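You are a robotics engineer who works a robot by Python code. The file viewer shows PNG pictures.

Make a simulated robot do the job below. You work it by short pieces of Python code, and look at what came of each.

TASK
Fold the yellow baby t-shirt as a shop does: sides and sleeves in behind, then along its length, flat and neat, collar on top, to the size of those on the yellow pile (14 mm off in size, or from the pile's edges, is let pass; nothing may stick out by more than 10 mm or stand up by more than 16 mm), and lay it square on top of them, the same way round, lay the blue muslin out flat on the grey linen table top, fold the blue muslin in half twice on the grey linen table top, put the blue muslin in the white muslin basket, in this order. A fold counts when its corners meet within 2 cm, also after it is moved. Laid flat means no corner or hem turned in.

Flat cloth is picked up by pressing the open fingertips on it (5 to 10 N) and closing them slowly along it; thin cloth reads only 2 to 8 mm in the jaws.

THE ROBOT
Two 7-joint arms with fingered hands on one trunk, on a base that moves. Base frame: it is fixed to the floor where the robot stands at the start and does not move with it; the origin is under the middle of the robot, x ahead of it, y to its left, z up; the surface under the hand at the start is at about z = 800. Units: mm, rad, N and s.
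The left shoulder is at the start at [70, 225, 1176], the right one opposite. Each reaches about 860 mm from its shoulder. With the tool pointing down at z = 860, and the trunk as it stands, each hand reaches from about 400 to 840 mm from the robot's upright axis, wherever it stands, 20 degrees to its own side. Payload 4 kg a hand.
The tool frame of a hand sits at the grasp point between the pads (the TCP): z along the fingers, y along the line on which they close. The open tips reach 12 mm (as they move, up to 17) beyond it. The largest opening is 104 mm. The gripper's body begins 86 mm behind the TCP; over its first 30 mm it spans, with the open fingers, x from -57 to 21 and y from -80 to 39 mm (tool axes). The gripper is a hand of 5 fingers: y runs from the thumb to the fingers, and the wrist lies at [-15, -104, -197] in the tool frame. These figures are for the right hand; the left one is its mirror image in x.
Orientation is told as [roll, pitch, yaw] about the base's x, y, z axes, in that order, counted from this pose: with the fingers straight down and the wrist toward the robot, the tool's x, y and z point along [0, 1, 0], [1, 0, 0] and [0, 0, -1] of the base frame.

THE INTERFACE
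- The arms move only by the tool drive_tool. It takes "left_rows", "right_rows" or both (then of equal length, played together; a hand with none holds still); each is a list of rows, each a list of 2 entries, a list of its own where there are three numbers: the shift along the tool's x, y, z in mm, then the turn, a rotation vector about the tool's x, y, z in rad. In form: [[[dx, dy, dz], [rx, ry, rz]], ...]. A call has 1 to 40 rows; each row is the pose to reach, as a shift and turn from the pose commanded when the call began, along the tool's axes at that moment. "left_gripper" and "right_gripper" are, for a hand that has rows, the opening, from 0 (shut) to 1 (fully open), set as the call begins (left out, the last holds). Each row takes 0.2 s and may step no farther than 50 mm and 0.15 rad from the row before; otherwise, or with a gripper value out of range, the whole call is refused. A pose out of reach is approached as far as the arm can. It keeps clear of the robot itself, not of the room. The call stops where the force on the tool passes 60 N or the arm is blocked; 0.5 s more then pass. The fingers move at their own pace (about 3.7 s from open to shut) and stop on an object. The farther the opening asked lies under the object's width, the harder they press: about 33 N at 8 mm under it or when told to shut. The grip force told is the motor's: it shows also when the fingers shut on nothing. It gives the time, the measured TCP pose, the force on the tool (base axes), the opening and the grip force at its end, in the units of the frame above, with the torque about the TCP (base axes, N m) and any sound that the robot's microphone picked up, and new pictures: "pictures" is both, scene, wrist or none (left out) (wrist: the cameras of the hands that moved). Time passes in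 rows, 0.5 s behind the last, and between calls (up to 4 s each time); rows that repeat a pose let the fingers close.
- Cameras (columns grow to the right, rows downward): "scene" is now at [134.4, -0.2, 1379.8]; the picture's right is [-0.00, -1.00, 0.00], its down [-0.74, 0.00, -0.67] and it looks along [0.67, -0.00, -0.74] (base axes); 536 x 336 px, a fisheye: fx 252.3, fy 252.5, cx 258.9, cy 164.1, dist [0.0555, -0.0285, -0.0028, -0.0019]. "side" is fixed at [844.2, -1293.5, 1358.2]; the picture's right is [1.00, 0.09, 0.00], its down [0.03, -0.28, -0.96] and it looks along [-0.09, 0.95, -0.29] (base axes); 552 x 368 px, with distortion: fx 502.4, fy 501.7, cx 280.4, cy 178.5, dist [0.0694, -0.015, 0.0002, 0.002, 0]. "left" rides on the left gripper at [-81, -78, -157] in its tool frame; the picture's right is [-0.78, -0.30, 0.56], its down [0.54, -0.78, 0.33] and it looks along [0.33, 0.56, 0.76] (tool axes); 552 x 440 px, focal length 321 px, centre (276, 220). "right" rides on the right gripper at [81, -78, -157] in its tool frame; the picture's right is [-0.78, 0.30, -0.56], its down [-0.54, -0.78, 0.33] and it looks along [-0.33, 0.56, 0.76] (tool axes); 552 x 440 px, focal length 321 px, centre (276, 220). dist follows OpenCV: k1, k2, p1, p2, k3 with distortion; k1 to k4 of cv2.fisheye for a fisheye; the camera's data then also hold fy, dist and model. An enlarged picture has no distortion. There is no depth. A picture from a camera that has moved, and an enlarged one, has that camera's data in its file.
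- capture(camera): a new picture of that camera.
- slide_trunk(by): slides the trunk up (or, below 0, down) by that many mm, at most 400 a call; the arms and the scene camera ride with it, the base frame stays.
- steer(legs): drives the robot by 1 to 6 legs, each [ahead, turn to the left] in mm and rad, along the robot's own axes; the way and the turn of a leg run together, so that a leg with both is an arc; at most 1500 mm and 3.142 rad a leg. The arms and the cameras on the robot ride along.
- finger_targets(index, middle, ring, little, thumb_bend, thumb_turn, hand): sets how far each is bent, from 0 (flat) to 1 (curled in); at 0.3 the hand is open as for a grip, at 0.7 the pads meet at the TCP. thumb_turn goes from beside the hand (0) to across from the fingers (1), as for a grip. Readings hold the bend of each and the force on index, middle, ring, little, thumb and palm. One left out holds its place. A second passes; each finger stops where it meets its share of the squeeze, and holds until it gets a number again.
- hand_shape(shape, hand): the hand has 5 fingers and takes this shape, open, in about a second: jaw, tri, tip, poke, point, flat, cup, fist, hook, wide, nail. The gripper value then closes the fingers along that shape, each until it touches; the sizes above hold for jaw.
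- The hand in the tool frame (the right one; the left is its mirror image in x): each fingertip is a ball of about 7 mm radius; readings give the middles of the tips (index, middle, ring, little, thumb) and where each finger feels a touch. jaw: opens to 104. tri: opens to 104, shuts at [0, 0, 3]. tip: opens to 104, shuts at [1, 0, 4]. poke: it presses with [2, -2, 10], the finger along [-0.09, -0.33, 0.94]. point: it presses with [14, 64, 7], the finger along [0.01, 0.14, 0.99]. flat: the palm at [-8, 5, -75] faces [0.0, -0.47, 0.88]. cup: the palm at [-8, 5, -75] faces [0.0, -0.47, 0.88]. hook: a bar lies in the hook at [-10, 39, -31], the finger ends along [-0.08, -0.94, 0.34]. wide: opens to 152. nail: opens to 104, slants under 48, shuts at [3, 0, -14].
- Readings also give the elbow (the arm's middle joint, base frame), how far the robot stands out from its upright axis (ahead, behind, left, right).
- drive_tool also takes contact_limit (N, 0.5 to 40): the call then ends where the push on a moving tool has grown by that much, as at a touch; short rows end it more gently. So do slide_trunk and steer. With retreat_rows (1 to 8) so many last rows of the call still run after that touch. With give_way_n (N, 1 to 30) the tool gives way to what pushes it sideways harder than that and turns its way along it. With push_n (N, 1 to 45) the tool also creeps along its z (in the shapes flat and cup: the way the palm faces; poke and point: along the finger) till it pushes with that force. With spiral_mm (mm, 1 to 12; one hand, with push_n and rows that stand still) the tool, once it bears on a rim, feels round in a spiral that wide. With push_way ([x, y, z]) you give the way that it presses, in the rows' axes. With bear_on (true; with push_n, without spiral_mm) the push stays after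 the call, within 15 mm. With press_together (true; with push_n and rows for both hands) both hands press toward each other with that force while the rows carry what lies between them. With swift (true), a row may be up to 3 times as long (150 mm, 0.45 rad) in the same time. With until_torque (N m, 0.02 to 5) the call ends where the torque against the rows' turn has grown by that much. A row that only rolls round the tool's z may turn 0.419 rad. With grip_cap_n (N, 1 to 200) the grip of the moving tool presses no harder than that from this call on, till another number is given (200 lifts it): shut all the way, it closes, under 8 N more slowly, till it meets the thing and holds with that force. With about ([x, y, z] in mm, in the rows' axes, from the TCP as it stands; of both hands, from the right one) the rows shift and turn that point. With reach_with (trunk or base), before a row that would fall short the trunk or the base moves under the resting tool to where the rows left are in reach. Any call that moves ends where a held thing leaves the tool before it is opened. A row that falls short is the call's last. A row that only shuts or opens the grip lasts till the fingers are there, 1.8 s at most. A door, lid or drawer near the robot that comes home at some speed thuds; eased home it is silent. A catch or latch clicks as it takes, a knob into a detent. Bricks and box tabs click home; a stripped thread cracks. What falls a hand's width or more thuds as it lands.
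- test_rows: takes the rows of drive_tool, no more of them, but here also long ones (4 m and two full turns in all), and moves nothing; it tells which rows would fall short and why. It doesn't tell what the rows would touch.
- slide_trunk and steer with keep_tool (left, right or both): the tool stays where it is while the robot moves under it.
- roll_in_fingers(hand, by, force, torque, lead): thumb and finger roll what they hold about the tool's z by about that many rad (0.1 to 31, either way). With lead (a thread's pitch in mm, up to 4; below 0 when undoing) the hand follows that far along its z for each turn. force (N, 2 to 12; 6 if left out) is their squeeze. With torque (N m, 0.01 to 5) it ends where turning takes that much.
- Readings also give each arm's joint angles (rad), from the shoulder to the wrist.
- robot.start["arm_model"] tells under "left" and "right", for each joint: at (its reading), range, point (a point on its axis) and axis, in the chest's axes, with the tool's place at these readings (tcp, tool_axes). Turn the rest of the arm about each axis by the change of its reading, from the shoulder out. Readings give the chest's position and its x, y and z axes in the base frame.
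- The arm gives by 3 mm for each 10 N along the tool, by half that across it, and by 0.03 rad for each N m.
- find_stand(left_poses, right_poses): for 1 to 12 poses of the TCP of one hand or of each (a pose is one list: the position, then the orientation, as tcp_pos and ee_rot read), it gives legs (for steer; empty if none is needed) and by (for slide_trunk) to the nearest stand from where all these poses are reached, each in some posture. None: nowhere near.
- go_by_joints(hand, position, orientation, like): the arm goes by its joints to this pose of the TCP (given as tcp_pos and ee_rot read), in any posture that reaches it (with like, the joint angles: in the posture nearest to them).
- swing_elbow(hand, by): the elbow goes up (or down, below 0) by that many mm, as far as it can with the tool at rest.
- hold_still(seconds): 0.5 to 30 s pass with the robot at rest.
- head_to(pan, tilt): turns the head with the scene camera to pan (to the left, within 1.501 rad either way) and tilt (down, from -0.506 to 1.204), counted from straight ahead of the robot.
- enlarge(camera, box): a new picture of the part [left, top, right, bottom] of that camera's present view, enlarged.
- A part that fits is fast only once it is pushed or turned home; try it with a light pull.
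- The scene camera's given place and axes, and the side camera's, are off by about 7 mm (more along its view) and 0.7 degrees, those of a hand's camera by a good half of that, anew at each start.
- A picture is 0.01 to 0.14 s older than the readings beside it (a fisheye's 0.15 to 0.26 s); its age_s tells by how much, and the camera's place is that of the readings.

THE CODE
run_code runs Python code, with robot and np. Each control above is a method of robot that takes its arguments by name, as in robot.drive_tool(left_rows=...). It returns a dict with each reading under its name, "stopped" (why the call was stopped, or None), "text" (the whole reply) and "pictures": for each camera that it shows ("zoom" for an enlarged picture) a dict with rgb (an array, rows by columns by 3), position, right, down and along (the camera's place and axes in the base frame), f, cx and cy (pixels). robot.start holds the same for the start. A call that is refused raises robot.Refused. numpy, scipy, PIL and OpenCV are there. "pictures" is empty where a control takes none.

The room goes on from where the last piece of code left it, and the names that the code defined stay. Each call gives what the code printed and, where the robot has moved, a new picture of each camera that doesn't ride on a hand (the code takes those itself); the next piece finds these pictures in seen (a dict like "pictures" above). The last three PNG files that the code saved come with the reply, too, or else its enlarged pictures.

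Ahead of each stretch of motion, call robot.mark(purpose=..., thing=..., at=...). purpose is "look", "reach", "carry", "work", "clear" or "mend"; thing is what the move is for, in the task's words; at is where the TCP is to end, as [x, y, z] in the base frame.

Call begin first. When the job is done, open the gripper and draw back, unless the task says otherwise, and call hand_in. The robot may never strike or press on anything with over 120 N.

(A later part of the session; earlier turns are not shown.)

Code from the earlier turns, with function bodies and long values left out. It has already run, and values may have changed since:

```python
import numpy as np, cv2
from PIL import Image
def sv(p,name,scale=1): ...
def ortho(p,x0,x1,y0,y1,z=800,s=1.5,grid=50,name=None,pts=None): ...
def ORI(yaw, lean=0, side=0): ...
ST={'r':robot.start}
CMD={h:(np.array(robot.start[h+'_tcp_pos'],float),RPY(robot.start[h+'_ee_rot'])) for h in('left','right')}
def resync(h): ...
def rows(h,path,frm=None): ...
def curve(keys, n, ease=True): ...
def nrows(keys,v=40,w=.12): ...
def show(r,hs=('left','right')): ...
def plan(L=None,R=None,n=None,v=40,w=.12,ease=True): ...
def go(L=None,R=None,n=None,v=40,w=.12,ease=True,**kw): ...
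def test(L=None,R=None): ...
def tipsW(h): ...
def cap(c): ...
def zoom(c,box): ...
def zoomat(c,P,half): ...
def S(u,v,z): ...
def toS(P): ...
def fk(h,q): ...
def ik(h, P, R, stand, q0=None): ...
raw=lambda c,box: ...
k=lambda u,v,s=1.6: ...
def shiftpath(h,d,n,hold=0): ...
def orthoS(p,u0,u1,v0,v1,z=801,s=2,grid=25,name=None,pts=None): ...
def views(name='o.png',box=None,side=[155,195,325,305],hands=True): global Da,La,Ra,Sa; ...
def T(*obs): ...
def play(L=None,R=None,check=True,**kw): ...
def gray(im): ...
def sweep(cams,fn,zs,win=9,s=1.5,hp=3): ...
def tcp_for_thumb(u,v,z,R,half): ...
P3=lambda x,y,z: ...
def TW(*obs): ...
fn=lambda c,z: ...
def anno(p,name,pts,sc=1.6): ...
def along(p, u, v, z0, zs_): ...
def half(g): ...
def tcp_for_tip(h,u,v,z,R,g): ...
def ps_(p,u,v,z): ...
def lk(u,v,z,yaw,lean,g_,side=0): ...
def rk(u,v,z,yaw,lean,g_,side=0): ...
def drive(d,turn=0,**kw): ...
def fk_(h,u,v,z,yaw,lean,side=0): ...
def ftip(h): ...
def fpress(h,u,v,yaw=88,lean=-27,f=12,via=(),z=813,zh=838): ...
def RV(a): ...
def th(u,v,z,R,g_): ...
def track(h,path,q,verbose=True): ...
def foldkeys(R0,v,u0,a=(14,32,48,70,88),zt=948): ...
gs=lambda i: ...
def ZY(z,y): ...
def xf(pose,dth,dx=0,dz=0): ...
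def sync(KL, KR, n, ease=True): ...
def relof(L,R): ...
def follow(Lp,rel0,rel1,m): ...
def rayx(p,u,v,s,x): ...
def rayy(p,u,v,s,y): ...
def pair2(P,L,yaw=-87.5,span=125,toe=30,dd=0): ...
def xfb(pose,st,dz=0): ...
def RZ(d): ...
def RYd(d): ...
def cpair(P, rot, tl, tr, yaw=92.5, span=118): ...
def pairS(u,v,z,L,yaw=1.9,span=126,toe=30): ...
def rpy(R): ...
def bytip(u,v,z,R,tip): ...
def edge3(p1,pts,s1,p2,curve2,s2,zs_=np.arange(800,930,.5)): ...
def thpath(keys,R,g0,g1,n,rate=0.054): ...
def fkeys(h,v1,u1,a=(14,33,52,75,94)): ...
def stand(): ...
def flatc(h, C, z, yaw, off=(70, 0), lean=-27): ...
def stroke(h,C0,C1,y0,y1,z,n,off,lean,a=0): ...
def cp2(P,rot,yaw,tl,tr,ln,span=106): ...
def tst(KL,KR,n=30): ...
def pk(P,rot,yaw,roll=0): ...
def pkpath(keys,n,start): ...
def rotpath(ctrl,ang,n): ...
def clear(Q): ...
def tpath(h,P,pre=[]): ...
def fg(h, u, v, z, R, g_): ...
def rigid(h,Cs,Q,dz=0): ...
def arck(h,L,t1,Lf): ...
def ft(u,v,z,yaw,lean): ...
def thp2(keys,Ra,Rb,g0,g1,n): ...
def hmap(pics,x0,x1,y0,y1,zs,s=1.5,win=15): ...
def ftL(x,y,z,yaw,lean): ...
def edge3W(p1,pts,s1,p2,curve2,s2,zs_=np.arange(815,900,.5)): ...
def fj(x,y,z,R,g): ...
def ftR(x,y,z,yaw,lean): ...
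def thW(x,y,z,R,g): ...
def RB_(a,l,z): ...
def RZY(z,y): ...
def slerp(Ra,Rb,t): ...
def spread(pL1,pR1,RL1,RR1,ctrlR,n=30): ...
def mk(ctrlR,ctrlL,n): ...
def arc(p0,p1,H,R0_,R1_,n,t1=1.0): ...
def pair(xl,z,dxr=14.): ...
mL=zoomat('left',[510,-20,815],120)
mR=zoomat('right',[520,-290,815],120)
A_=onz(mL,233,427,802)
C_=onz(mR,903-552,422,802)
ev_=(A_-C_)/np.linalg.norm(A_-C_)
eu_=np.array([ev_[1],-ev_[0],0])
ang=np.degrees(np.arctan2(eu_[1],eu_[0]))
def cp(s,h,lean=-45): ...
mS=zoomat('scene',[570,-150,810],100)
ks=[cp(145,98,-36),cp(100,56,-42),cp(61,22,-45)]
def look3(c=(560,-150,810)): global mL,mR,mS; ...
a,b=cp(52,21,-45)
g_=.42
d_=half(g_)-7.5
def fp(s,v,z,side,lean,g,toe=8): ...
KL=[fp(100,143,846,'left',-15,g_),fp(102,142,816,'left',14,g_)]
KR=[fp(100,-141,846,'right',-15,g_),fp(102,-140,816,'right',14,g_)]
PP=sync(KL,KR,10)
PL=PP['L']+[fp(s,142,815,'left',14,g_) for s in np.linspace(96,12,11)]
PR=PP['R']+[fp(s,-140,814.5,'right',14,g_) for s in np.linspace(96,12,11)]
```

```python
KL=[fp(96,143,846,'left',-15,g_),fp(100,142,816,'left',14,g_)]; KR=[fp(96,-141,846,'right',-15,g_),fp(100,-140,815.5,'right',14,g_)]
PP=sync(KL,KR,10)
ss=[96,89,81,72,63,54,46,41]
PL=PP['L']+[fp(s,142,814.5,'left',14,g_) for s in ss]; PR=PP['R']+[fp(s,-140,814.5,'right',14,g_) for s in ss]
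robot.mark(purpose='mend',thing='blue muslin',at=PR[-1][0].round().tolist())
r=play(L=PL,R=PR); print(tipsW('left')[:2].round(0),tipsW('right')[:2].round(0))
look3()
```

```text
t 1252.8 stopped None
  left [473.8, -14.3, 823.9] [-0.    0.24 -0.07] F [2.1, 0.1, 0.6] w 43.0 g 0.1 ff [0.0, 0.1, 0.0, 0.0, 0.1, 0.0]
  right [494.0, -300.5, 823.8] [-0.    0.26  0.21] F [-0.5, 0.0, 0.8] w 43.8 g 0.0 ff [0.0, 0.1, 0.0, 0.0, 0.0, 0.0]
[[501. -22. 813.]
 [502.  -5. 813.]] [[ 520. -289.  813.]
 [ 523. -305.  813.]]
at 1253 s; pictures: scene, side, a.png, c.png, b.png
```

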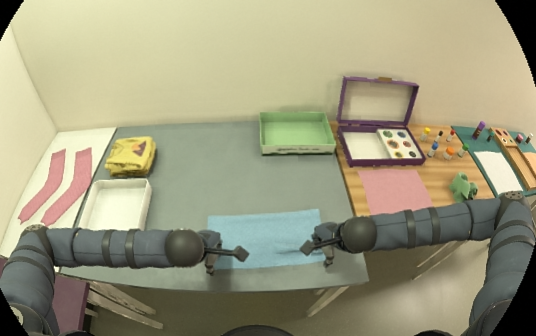

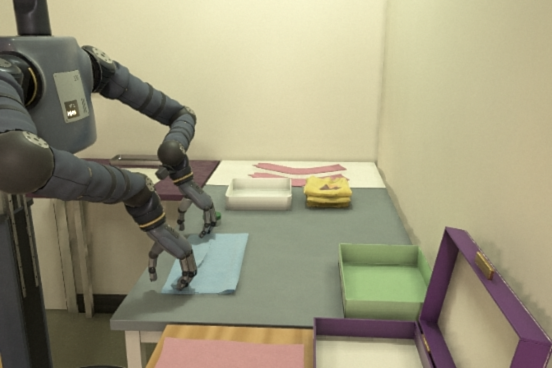

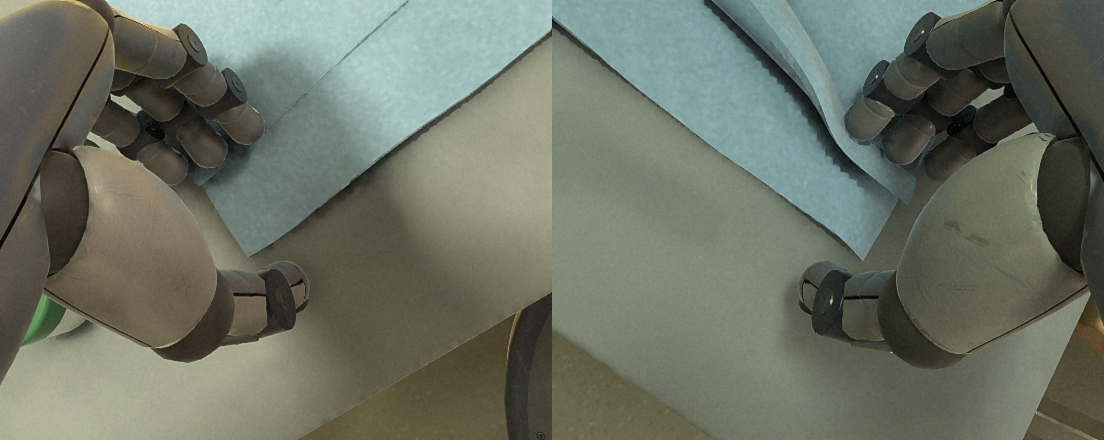

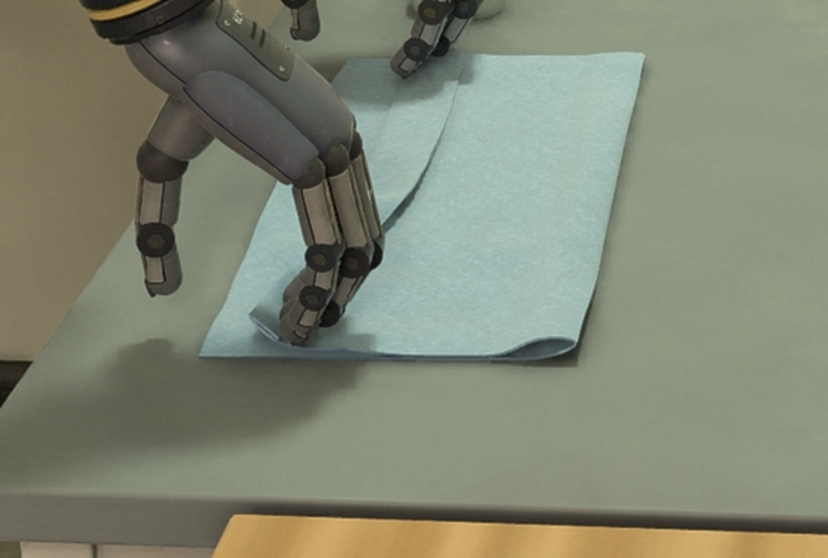

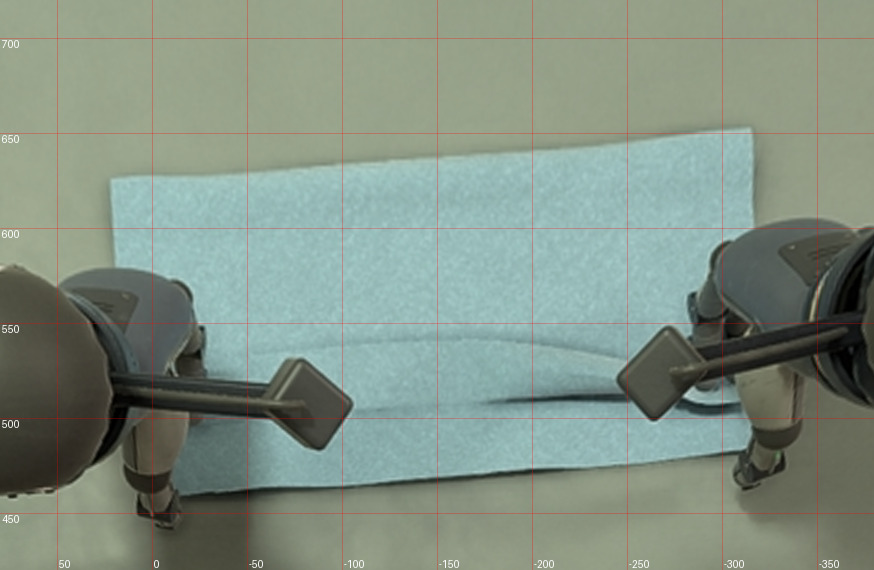

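```python
sv(zoomat('side',[520,-300,812],22),'a.png',1.6)
mR=zoomat('right',[515,-280,810],90); sv(mR,'b.png',1.6)
mL=zoomat('left',[505,-15,806],90); sv(mL,'c.png',1.6)
```

```text
at 1253 s; pictures: a.png, b.png, c.png
```

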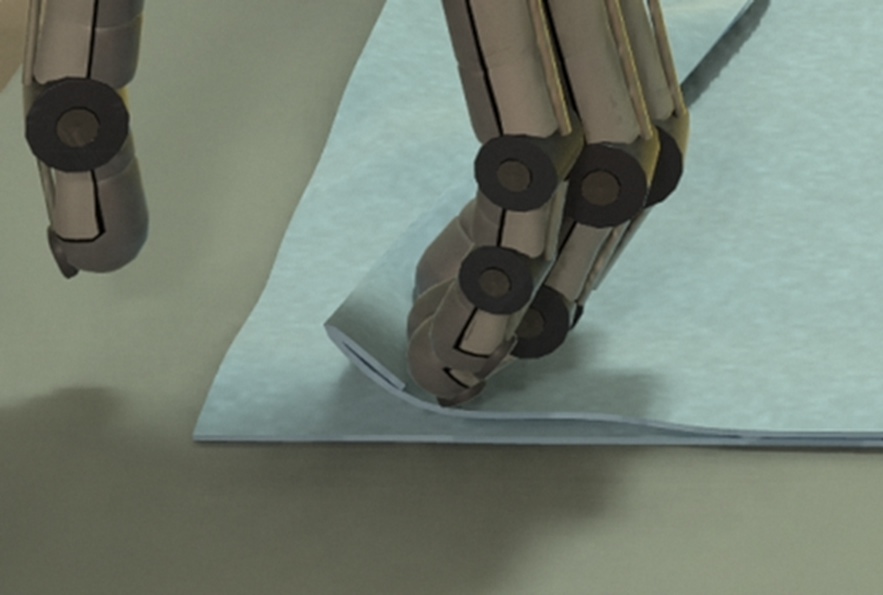

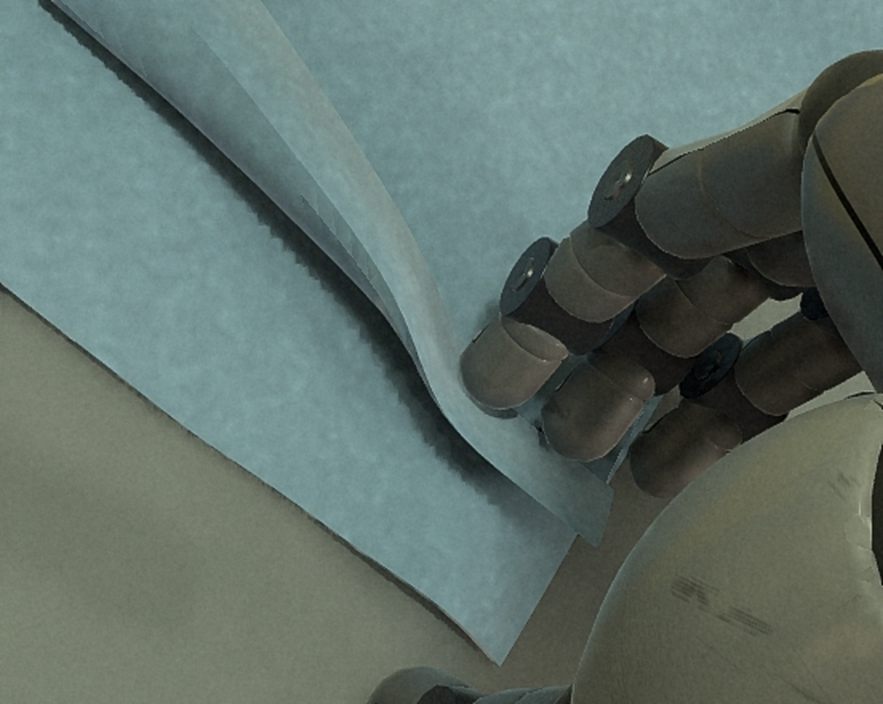

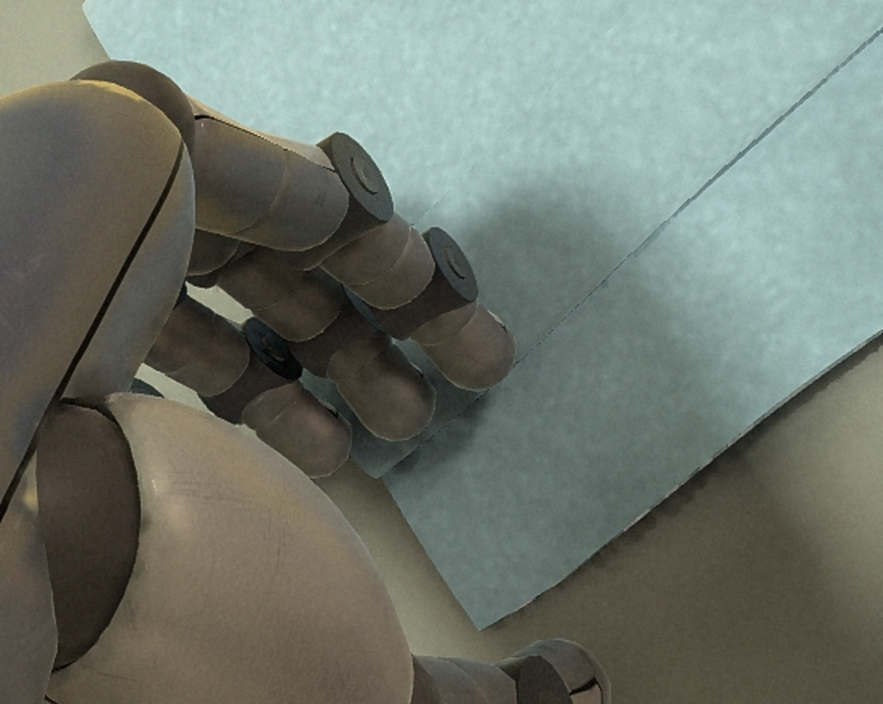

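```python
m5=zoomat('side',[530,-215,812],26); sv(m5,'a.png',1.6)
mR=zoomat('right',[520,-235,810],130); sv(mR,'b.png',1.6)
mS=zoomat('scene',[525,-210,810],36); sv(mS,'c.png',1.6)
```

```text
at 1253 s; pictures: a.png, b.png, c.png
```

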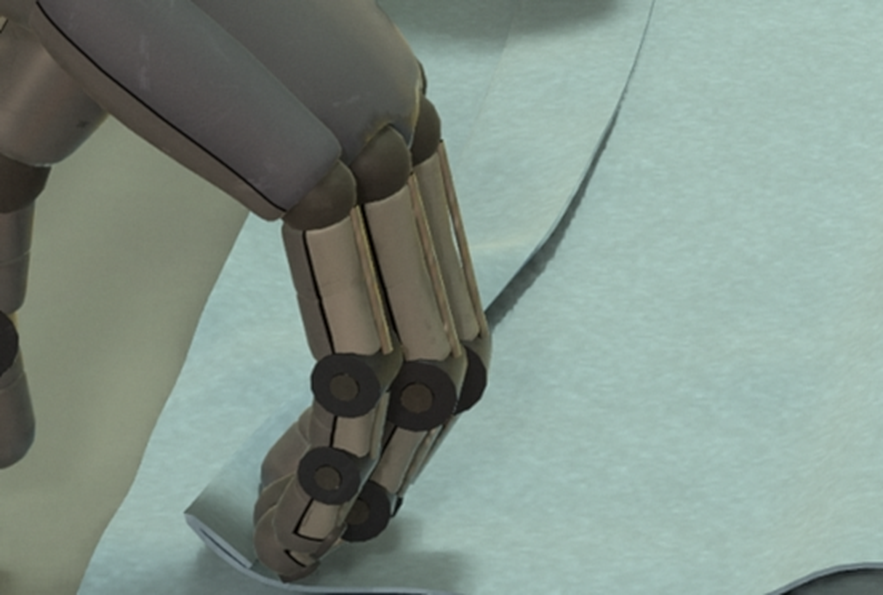

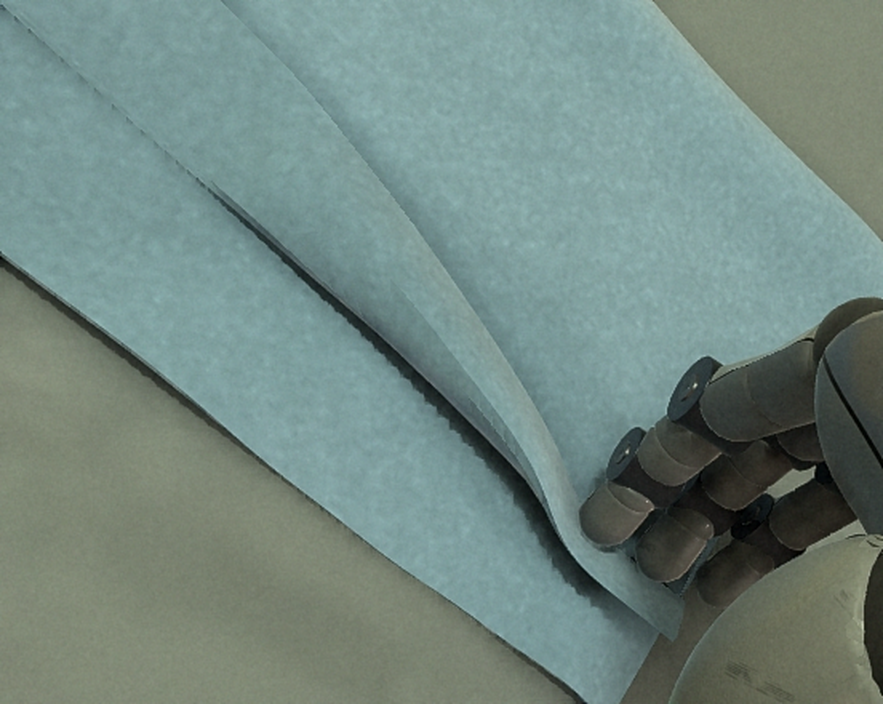

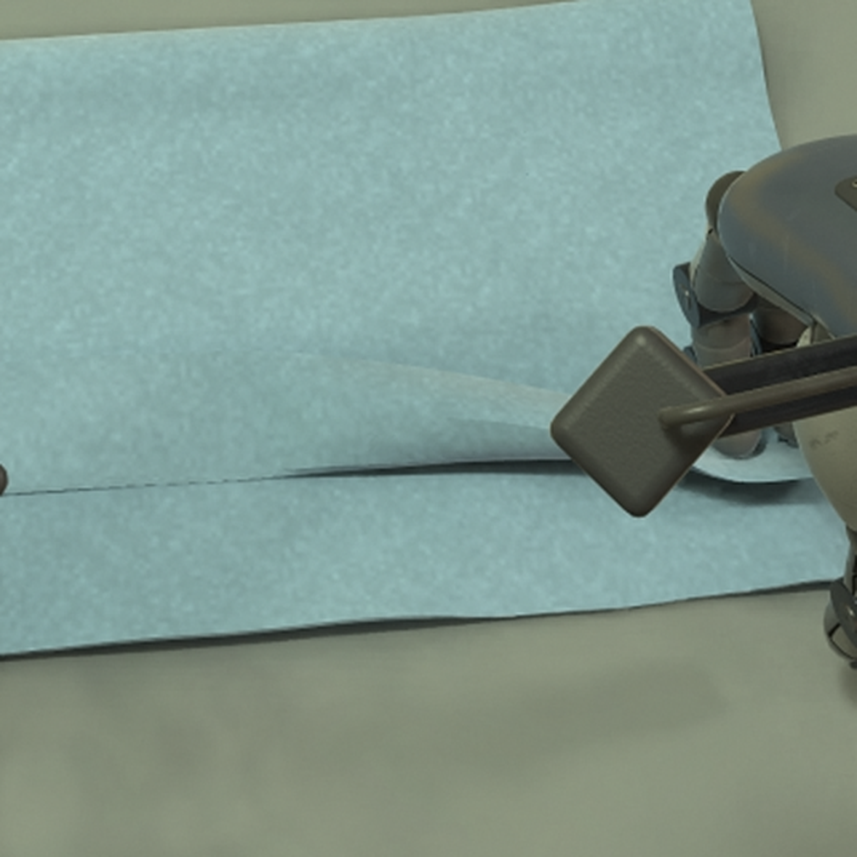

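```python
pL=cap('left'); pR=cap('right')
a=ortho(pL,370,520,-110,40,801,3,10,'a.png'); b=ortho(pR,370,520,-350,-200,801,3,10,'b.png')
print(S(-53,105,800),S(-53,-190,800))
pS=zoomat('scene',[450,-150,800],110); ortho(pS,370,520,-380,80,801,2,10,'c.png');
```

```text
[ 4.00047845e+02 -1.49517807e-02  8.00000000e+02] [ 409.82862245 -294.85276548  800.        ]
at 1253 s; pictures: a.png, b.png, c.png
```

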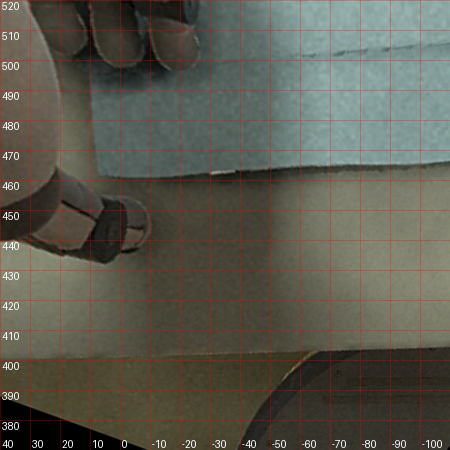

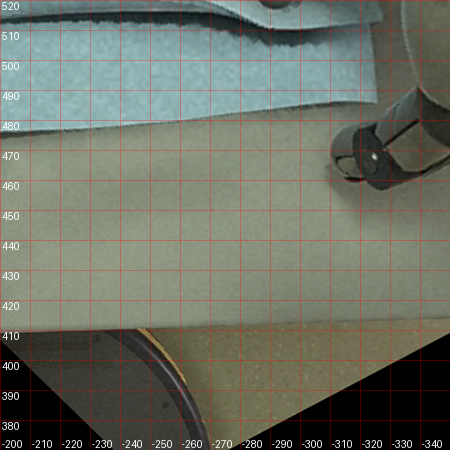

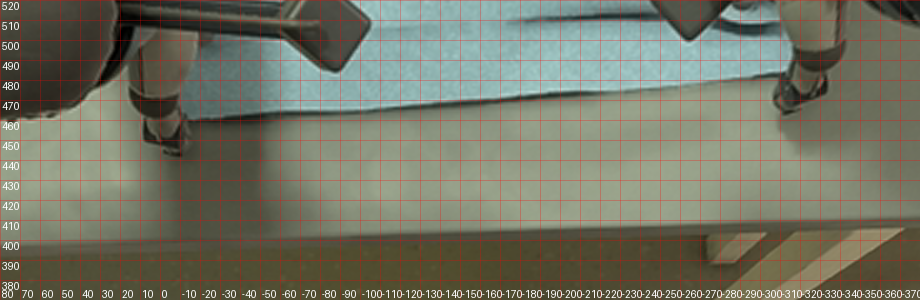

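```python
import inspect
print(eu_,ev_,ang,A_,C_)
look3()
```

```text
[0.99716373 0.07526284 0.        ] [-0.07526284  0.99716373  0.        ] 4.316324513528879 [458.69053659   3.73645436 802.        ] [ 483.50278984 -325.00319429  802.        ]
at 1253 s; pictures: a.png, c.png, b.png
```

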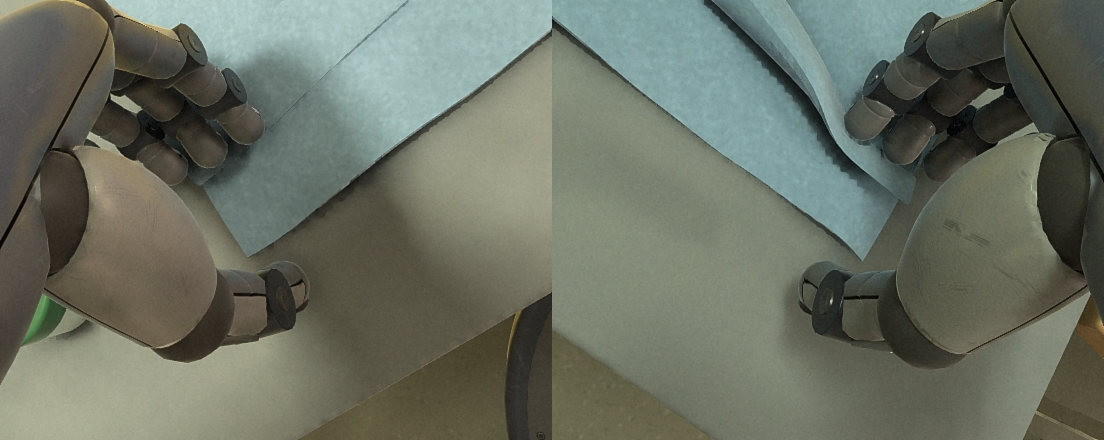

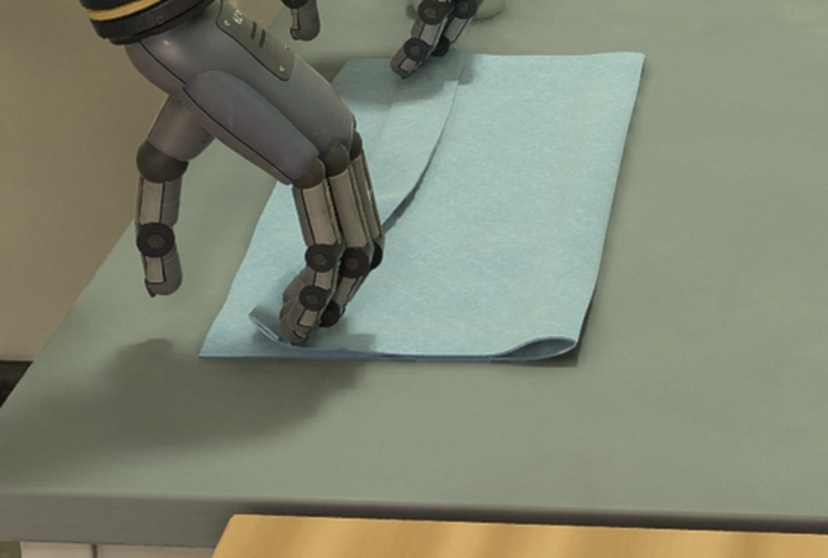

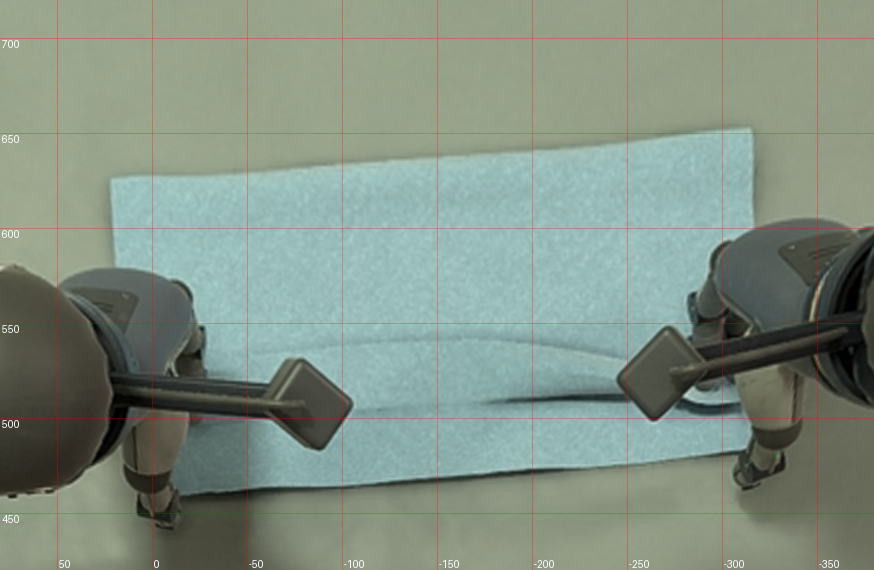

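```python
def pin(s,z,lean=8,v=130): return fp(s,v,z,'left',lean,0.0),fp(s,-v,z,'right',lean,0.0)
up=(fp(55,150,838,'left',12,0.3),fp(55,-150,842,'right',12,0.3))
a=pin(135,838); b=pin(146,816); c=pin(146,809)
print([np.round(x[0],1) for x in c])
for sd in (-10,-25,-45):
    e=pin(sd,809)
    print(sd,[np.round(x[0],1) for x in e],tst([up[0],a[0],c[0],e[0]],[up[1],a[1],c[1],e[1]],36))
show(ST['r'])
```

```text
[array([599.8, -22.2, 813.5]), array([ 619.1, -278.2,  813.5])]
-10 [array([444.2, -33.9, 813.5]), array([ 463.6, -290. ,  813.5])] ['every row is in reach']
-25 [array([429.3, -35. , 813.5]), array([ 448.6, -291.1,  813.5])] ['every row is in reach']
-45 [array([409.3, -36.5, 813.5]), array([ 428.7, -292.6,  813.5])] ['every row is in reach']
t 1252.8 stopped None
  left [473.8, -14.3, 823.9] [-0.    0.24 -0.07] F [2.1, 0.1, 0.6] w 43.0 g 0.1 ff [0.0, 0.1, 0.0, 0.0, 0.1, 0.0]
  right [494.0, -300.5, 823.8] [-0.    0.26  0.21] F [-0.5, 0.0, 0.8] w 43.8 g 0.0 ff [0.0, 0.1, 0.0, 0.0, 0.0, 0.0]
at 1253 s; pictures: scene, side
```

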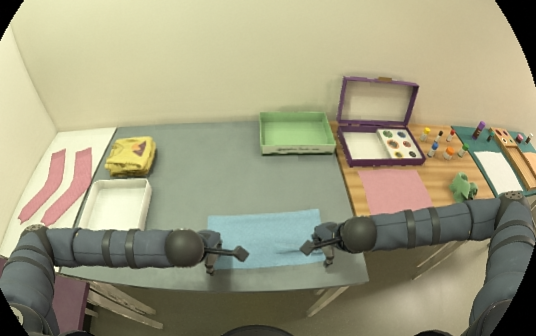

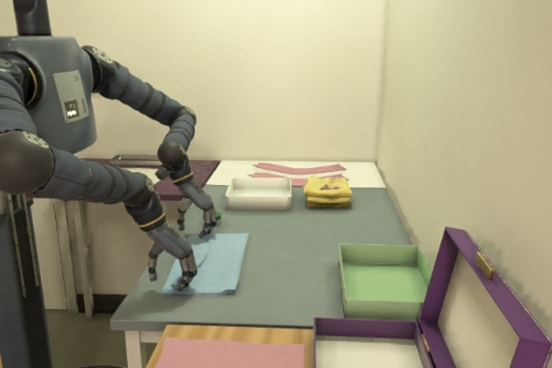

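```python
robot.mark(purpose='mend',thing='blue muslin',at=[600,-22,840])
a=pin(140,832)
up=((CMD['left'][0]+[4,0,22],CMD['left'][1]),(CMD['right'][0]+[4,0,26],CMD['right'][1]))
m=pin(100,850)
r=play(**sync([up[0],m[0],a[0]],[up[1],m[1],a[1]],12),lg=0.1,rg=0.1)
def look4(c=(560,-150,810),sc=(570,-280,815),half=55,box=(380,720,-380,80)):
    global mL,mR,mS
    mL=cap('left'); mR=cap('right'); Image.fromarray(np.hstack([mL['rgb'],mR['rgb']])).save('a.png')
    sv(zoomat('side',list(sc),half),'c.png',1.5)
    mS=zoomat('scene',c,100); ortho(mS,*box,803,1.9,50,'b.png')
look4()
```

```text
t 1256.2 stopped None
  left [593.4, -21.1, 835.1] [-0.    0.14 -0.07] F [-0.1, -0.2, 1.3] w 10.1 g 0.1 ff [0.0, 0.0, 0.0, 0.0, 0.1, 0.0]
  right [612.4, -280.7, 833.5] [-0.    0.15  0.21] F [0.8, 0.3, -1.9] w 8.0 g 0.0 ff [0.0, 0.0, 0.1, 0.0, 0.0, 0.1]
at 1256 s; pictures: scene, side, a.png, c.png, b.png
```

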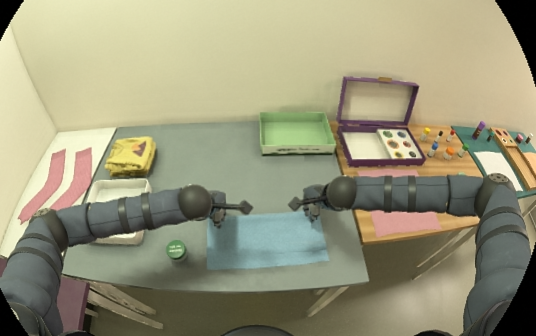

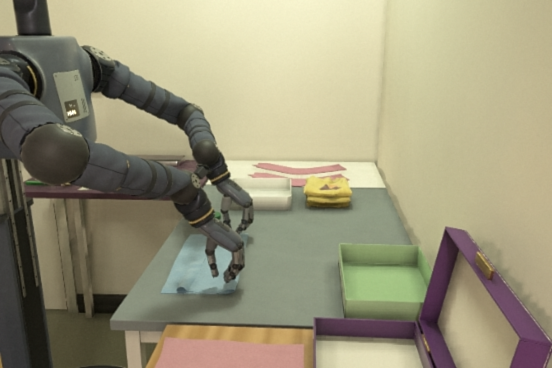

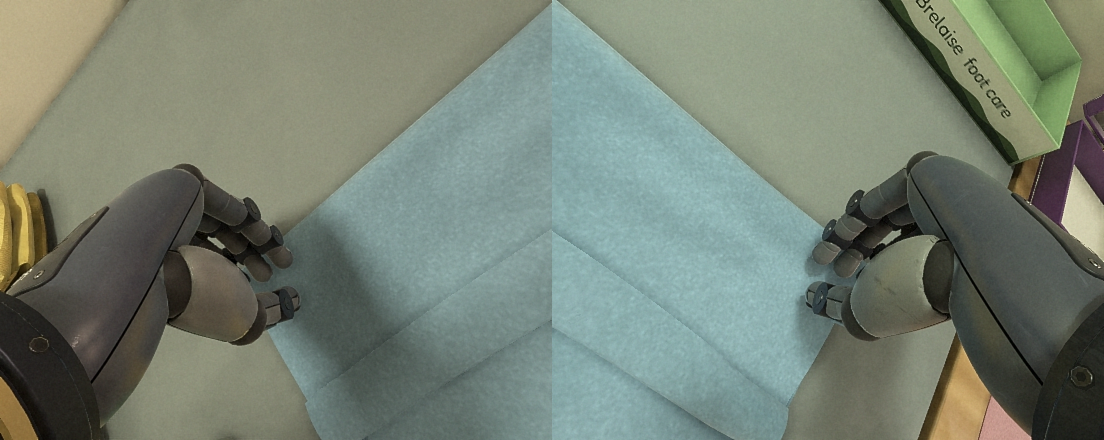

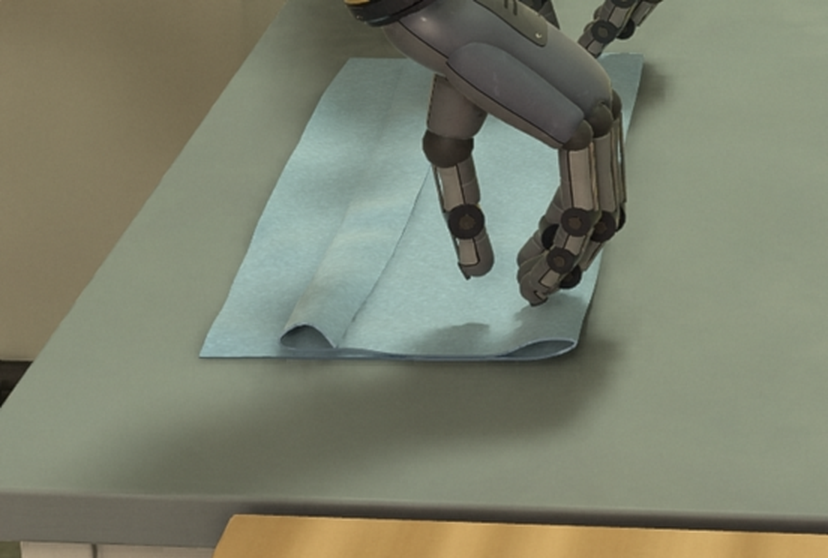

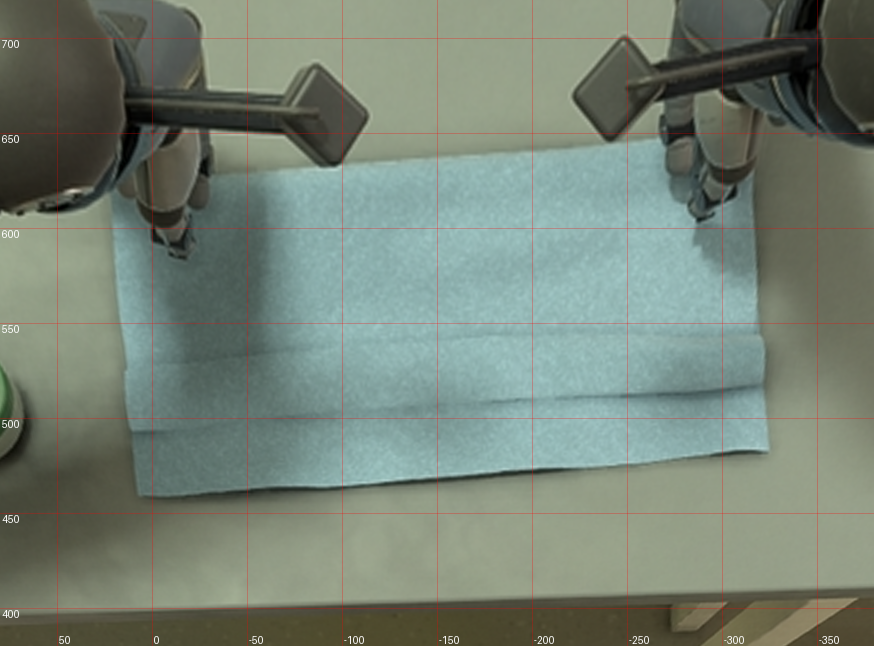

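```python
robot.mark(purpose='mend',thing='blue muslin',at=[432,-22,813])
b=pin(144,813)
r=play(**sync([b[0]],[b[1]],5),lg=0.0,rg=0.0,quiet=True)
r=play(L=shiftpath('left',[0,0,0],4),R=shiftpath('right',[0,0,0],4),push_n=7)
print(tipsW('left').round(0),tipsW('right').round(0))
look4()
```

```text
t 1259.3 stopped None
  left [597.6, -20.5, 814.1] [-0.    0.14 -0.07] F [1.4, 0.9, 6.8] w 0.0 g 12.2 ff [0.0, 0.0, 0.0, 0.0, 0.1, 0.1]
  right [616.0, -279.1, 813.8] [-0.    0.15  0.21] F [-0.2, -2.4, 7.0] w 0.0 g 12.5 ff [0.0, 0.0, 0.1, 0.0, 0.1, 0.1]
[[601. -26. 809.]
 [601. -10. 811.]
 [600.   8. 814.]
 [604.  22. 826.]
 [596. -19. 813.]] [[ 619. -273.  810.]
 [ 622. -289.  811.]
 [ 621. -307.  815.]
 [ 628. -319.  825.]
 [ 616. -280.  812.]]
at 1259 s; pictures: scene, side, a.png, c.png, b.png
```

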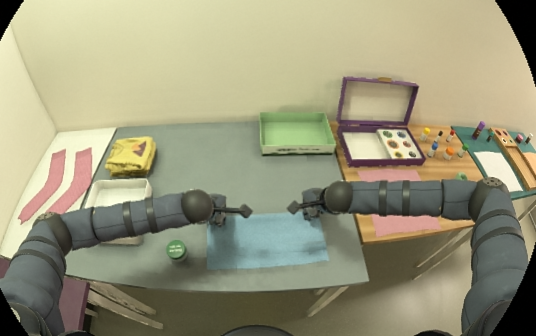

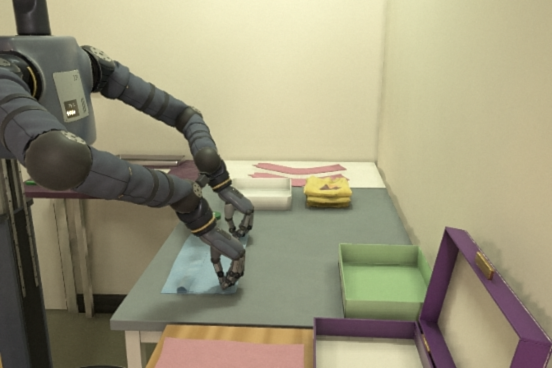

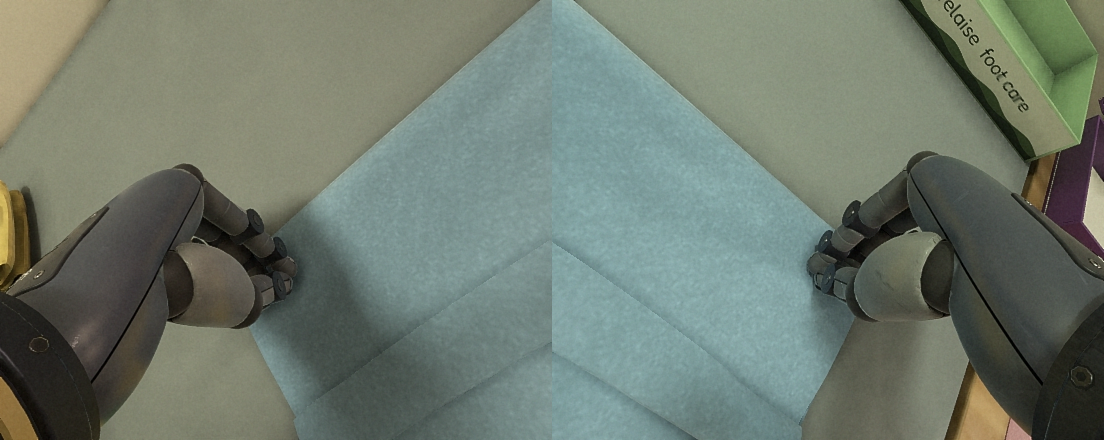

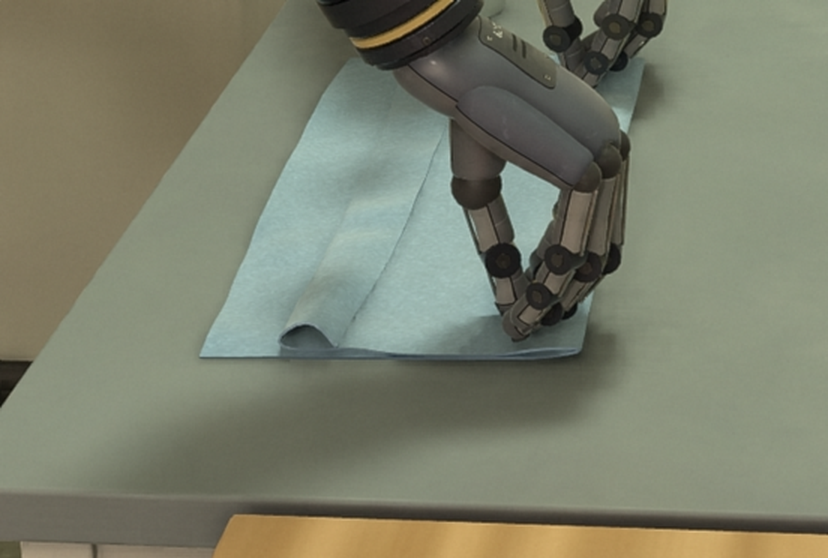

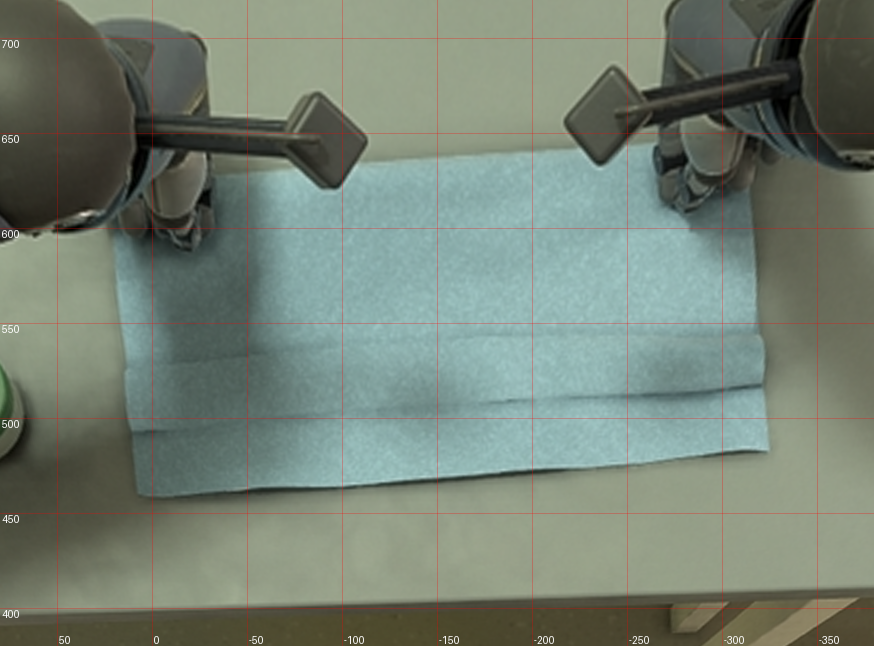

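```python
r=play(L=shiftpath('left',[-66,0,0],8),R=shiftpath('right',[-70,0,0],8),push_n=7)
look4(sc=(500,-280,815))
```

```text
t 1261.4 stopped None
  left [531.6, -20.4, 814.1] [-0.    0.14 -0.07] F [2.7, 1.0, 4.5] w 0.0 g 11.7 ff [0.0, 0.0, 0.0, 0.1, 0.0, 0.0]
  right [545.9, -278.9, 814.0] [-0.    0.15  0.21] F [1.5, -1.2, 3.8] w 0.0 g 11.7 ff [0.0, 0.0, 0.0, 0.0, 0.0, 0.0]
at 1261 s; pictures: scene, side, a.png, c.png, b.png
```

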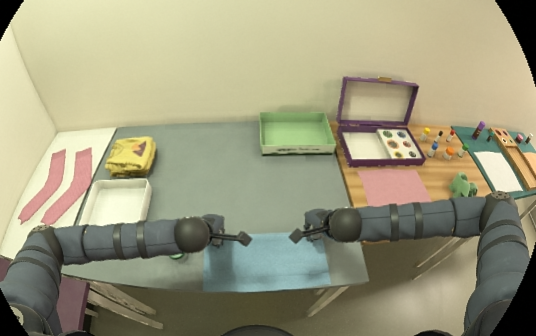

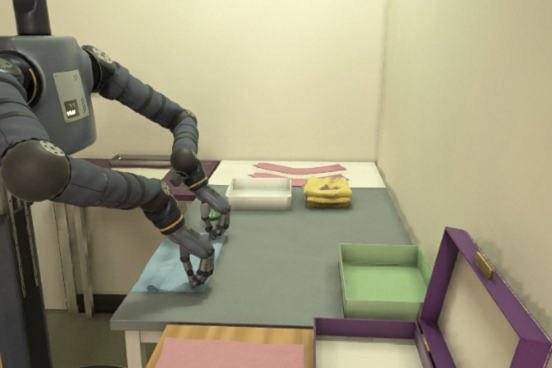

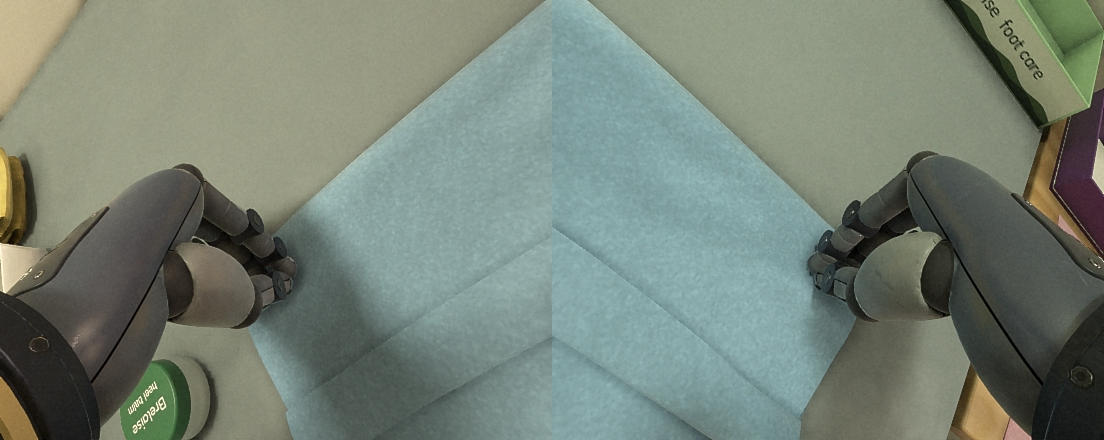

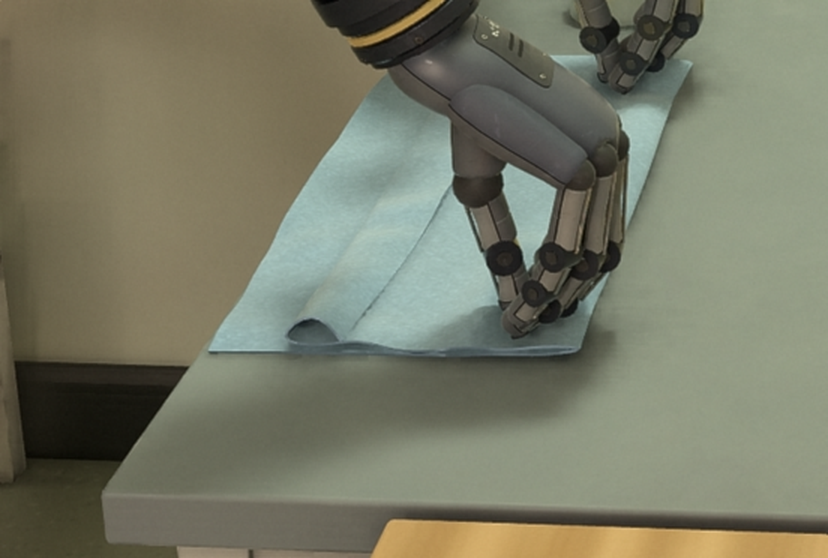

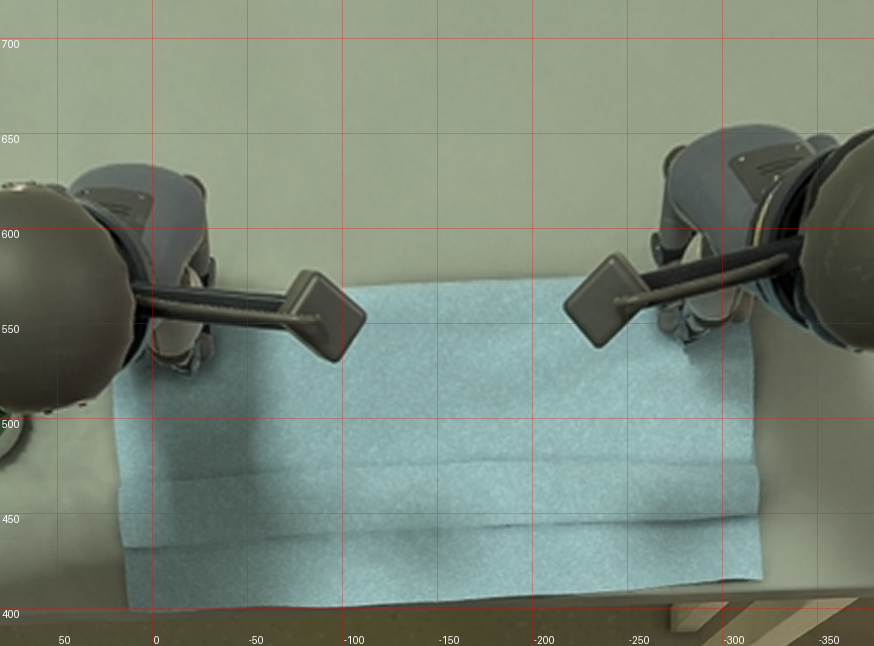

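```python
r=play(L=shiftpath('left',[-106,0,0],10,2),R=shiftpath('right',[-111,0,0],10,2),push_n=7)
look4(sc=(420,-280,780))
```

```text
t 1263.9 stopped None
  left [425.4, -21.0, 813.9] [-0.    0.14 -0.07] F [2.8, 1.0, 5.6] w 0.0 g 12.4 ff [0.0, 0.0, 0.0, 0.1, 0.0, 0.0]
  right [434.8, -279.5, 814.1] [-0.    0.15  0.21] F [0.5, -1.2, 5.0] w 0.0 g 11.7 ff [0.0, 0.1, 0.0, 0.1, 0.0, 0.1]
at 1267 s; pictures: scene, side, a.png, c.png, b.png
```

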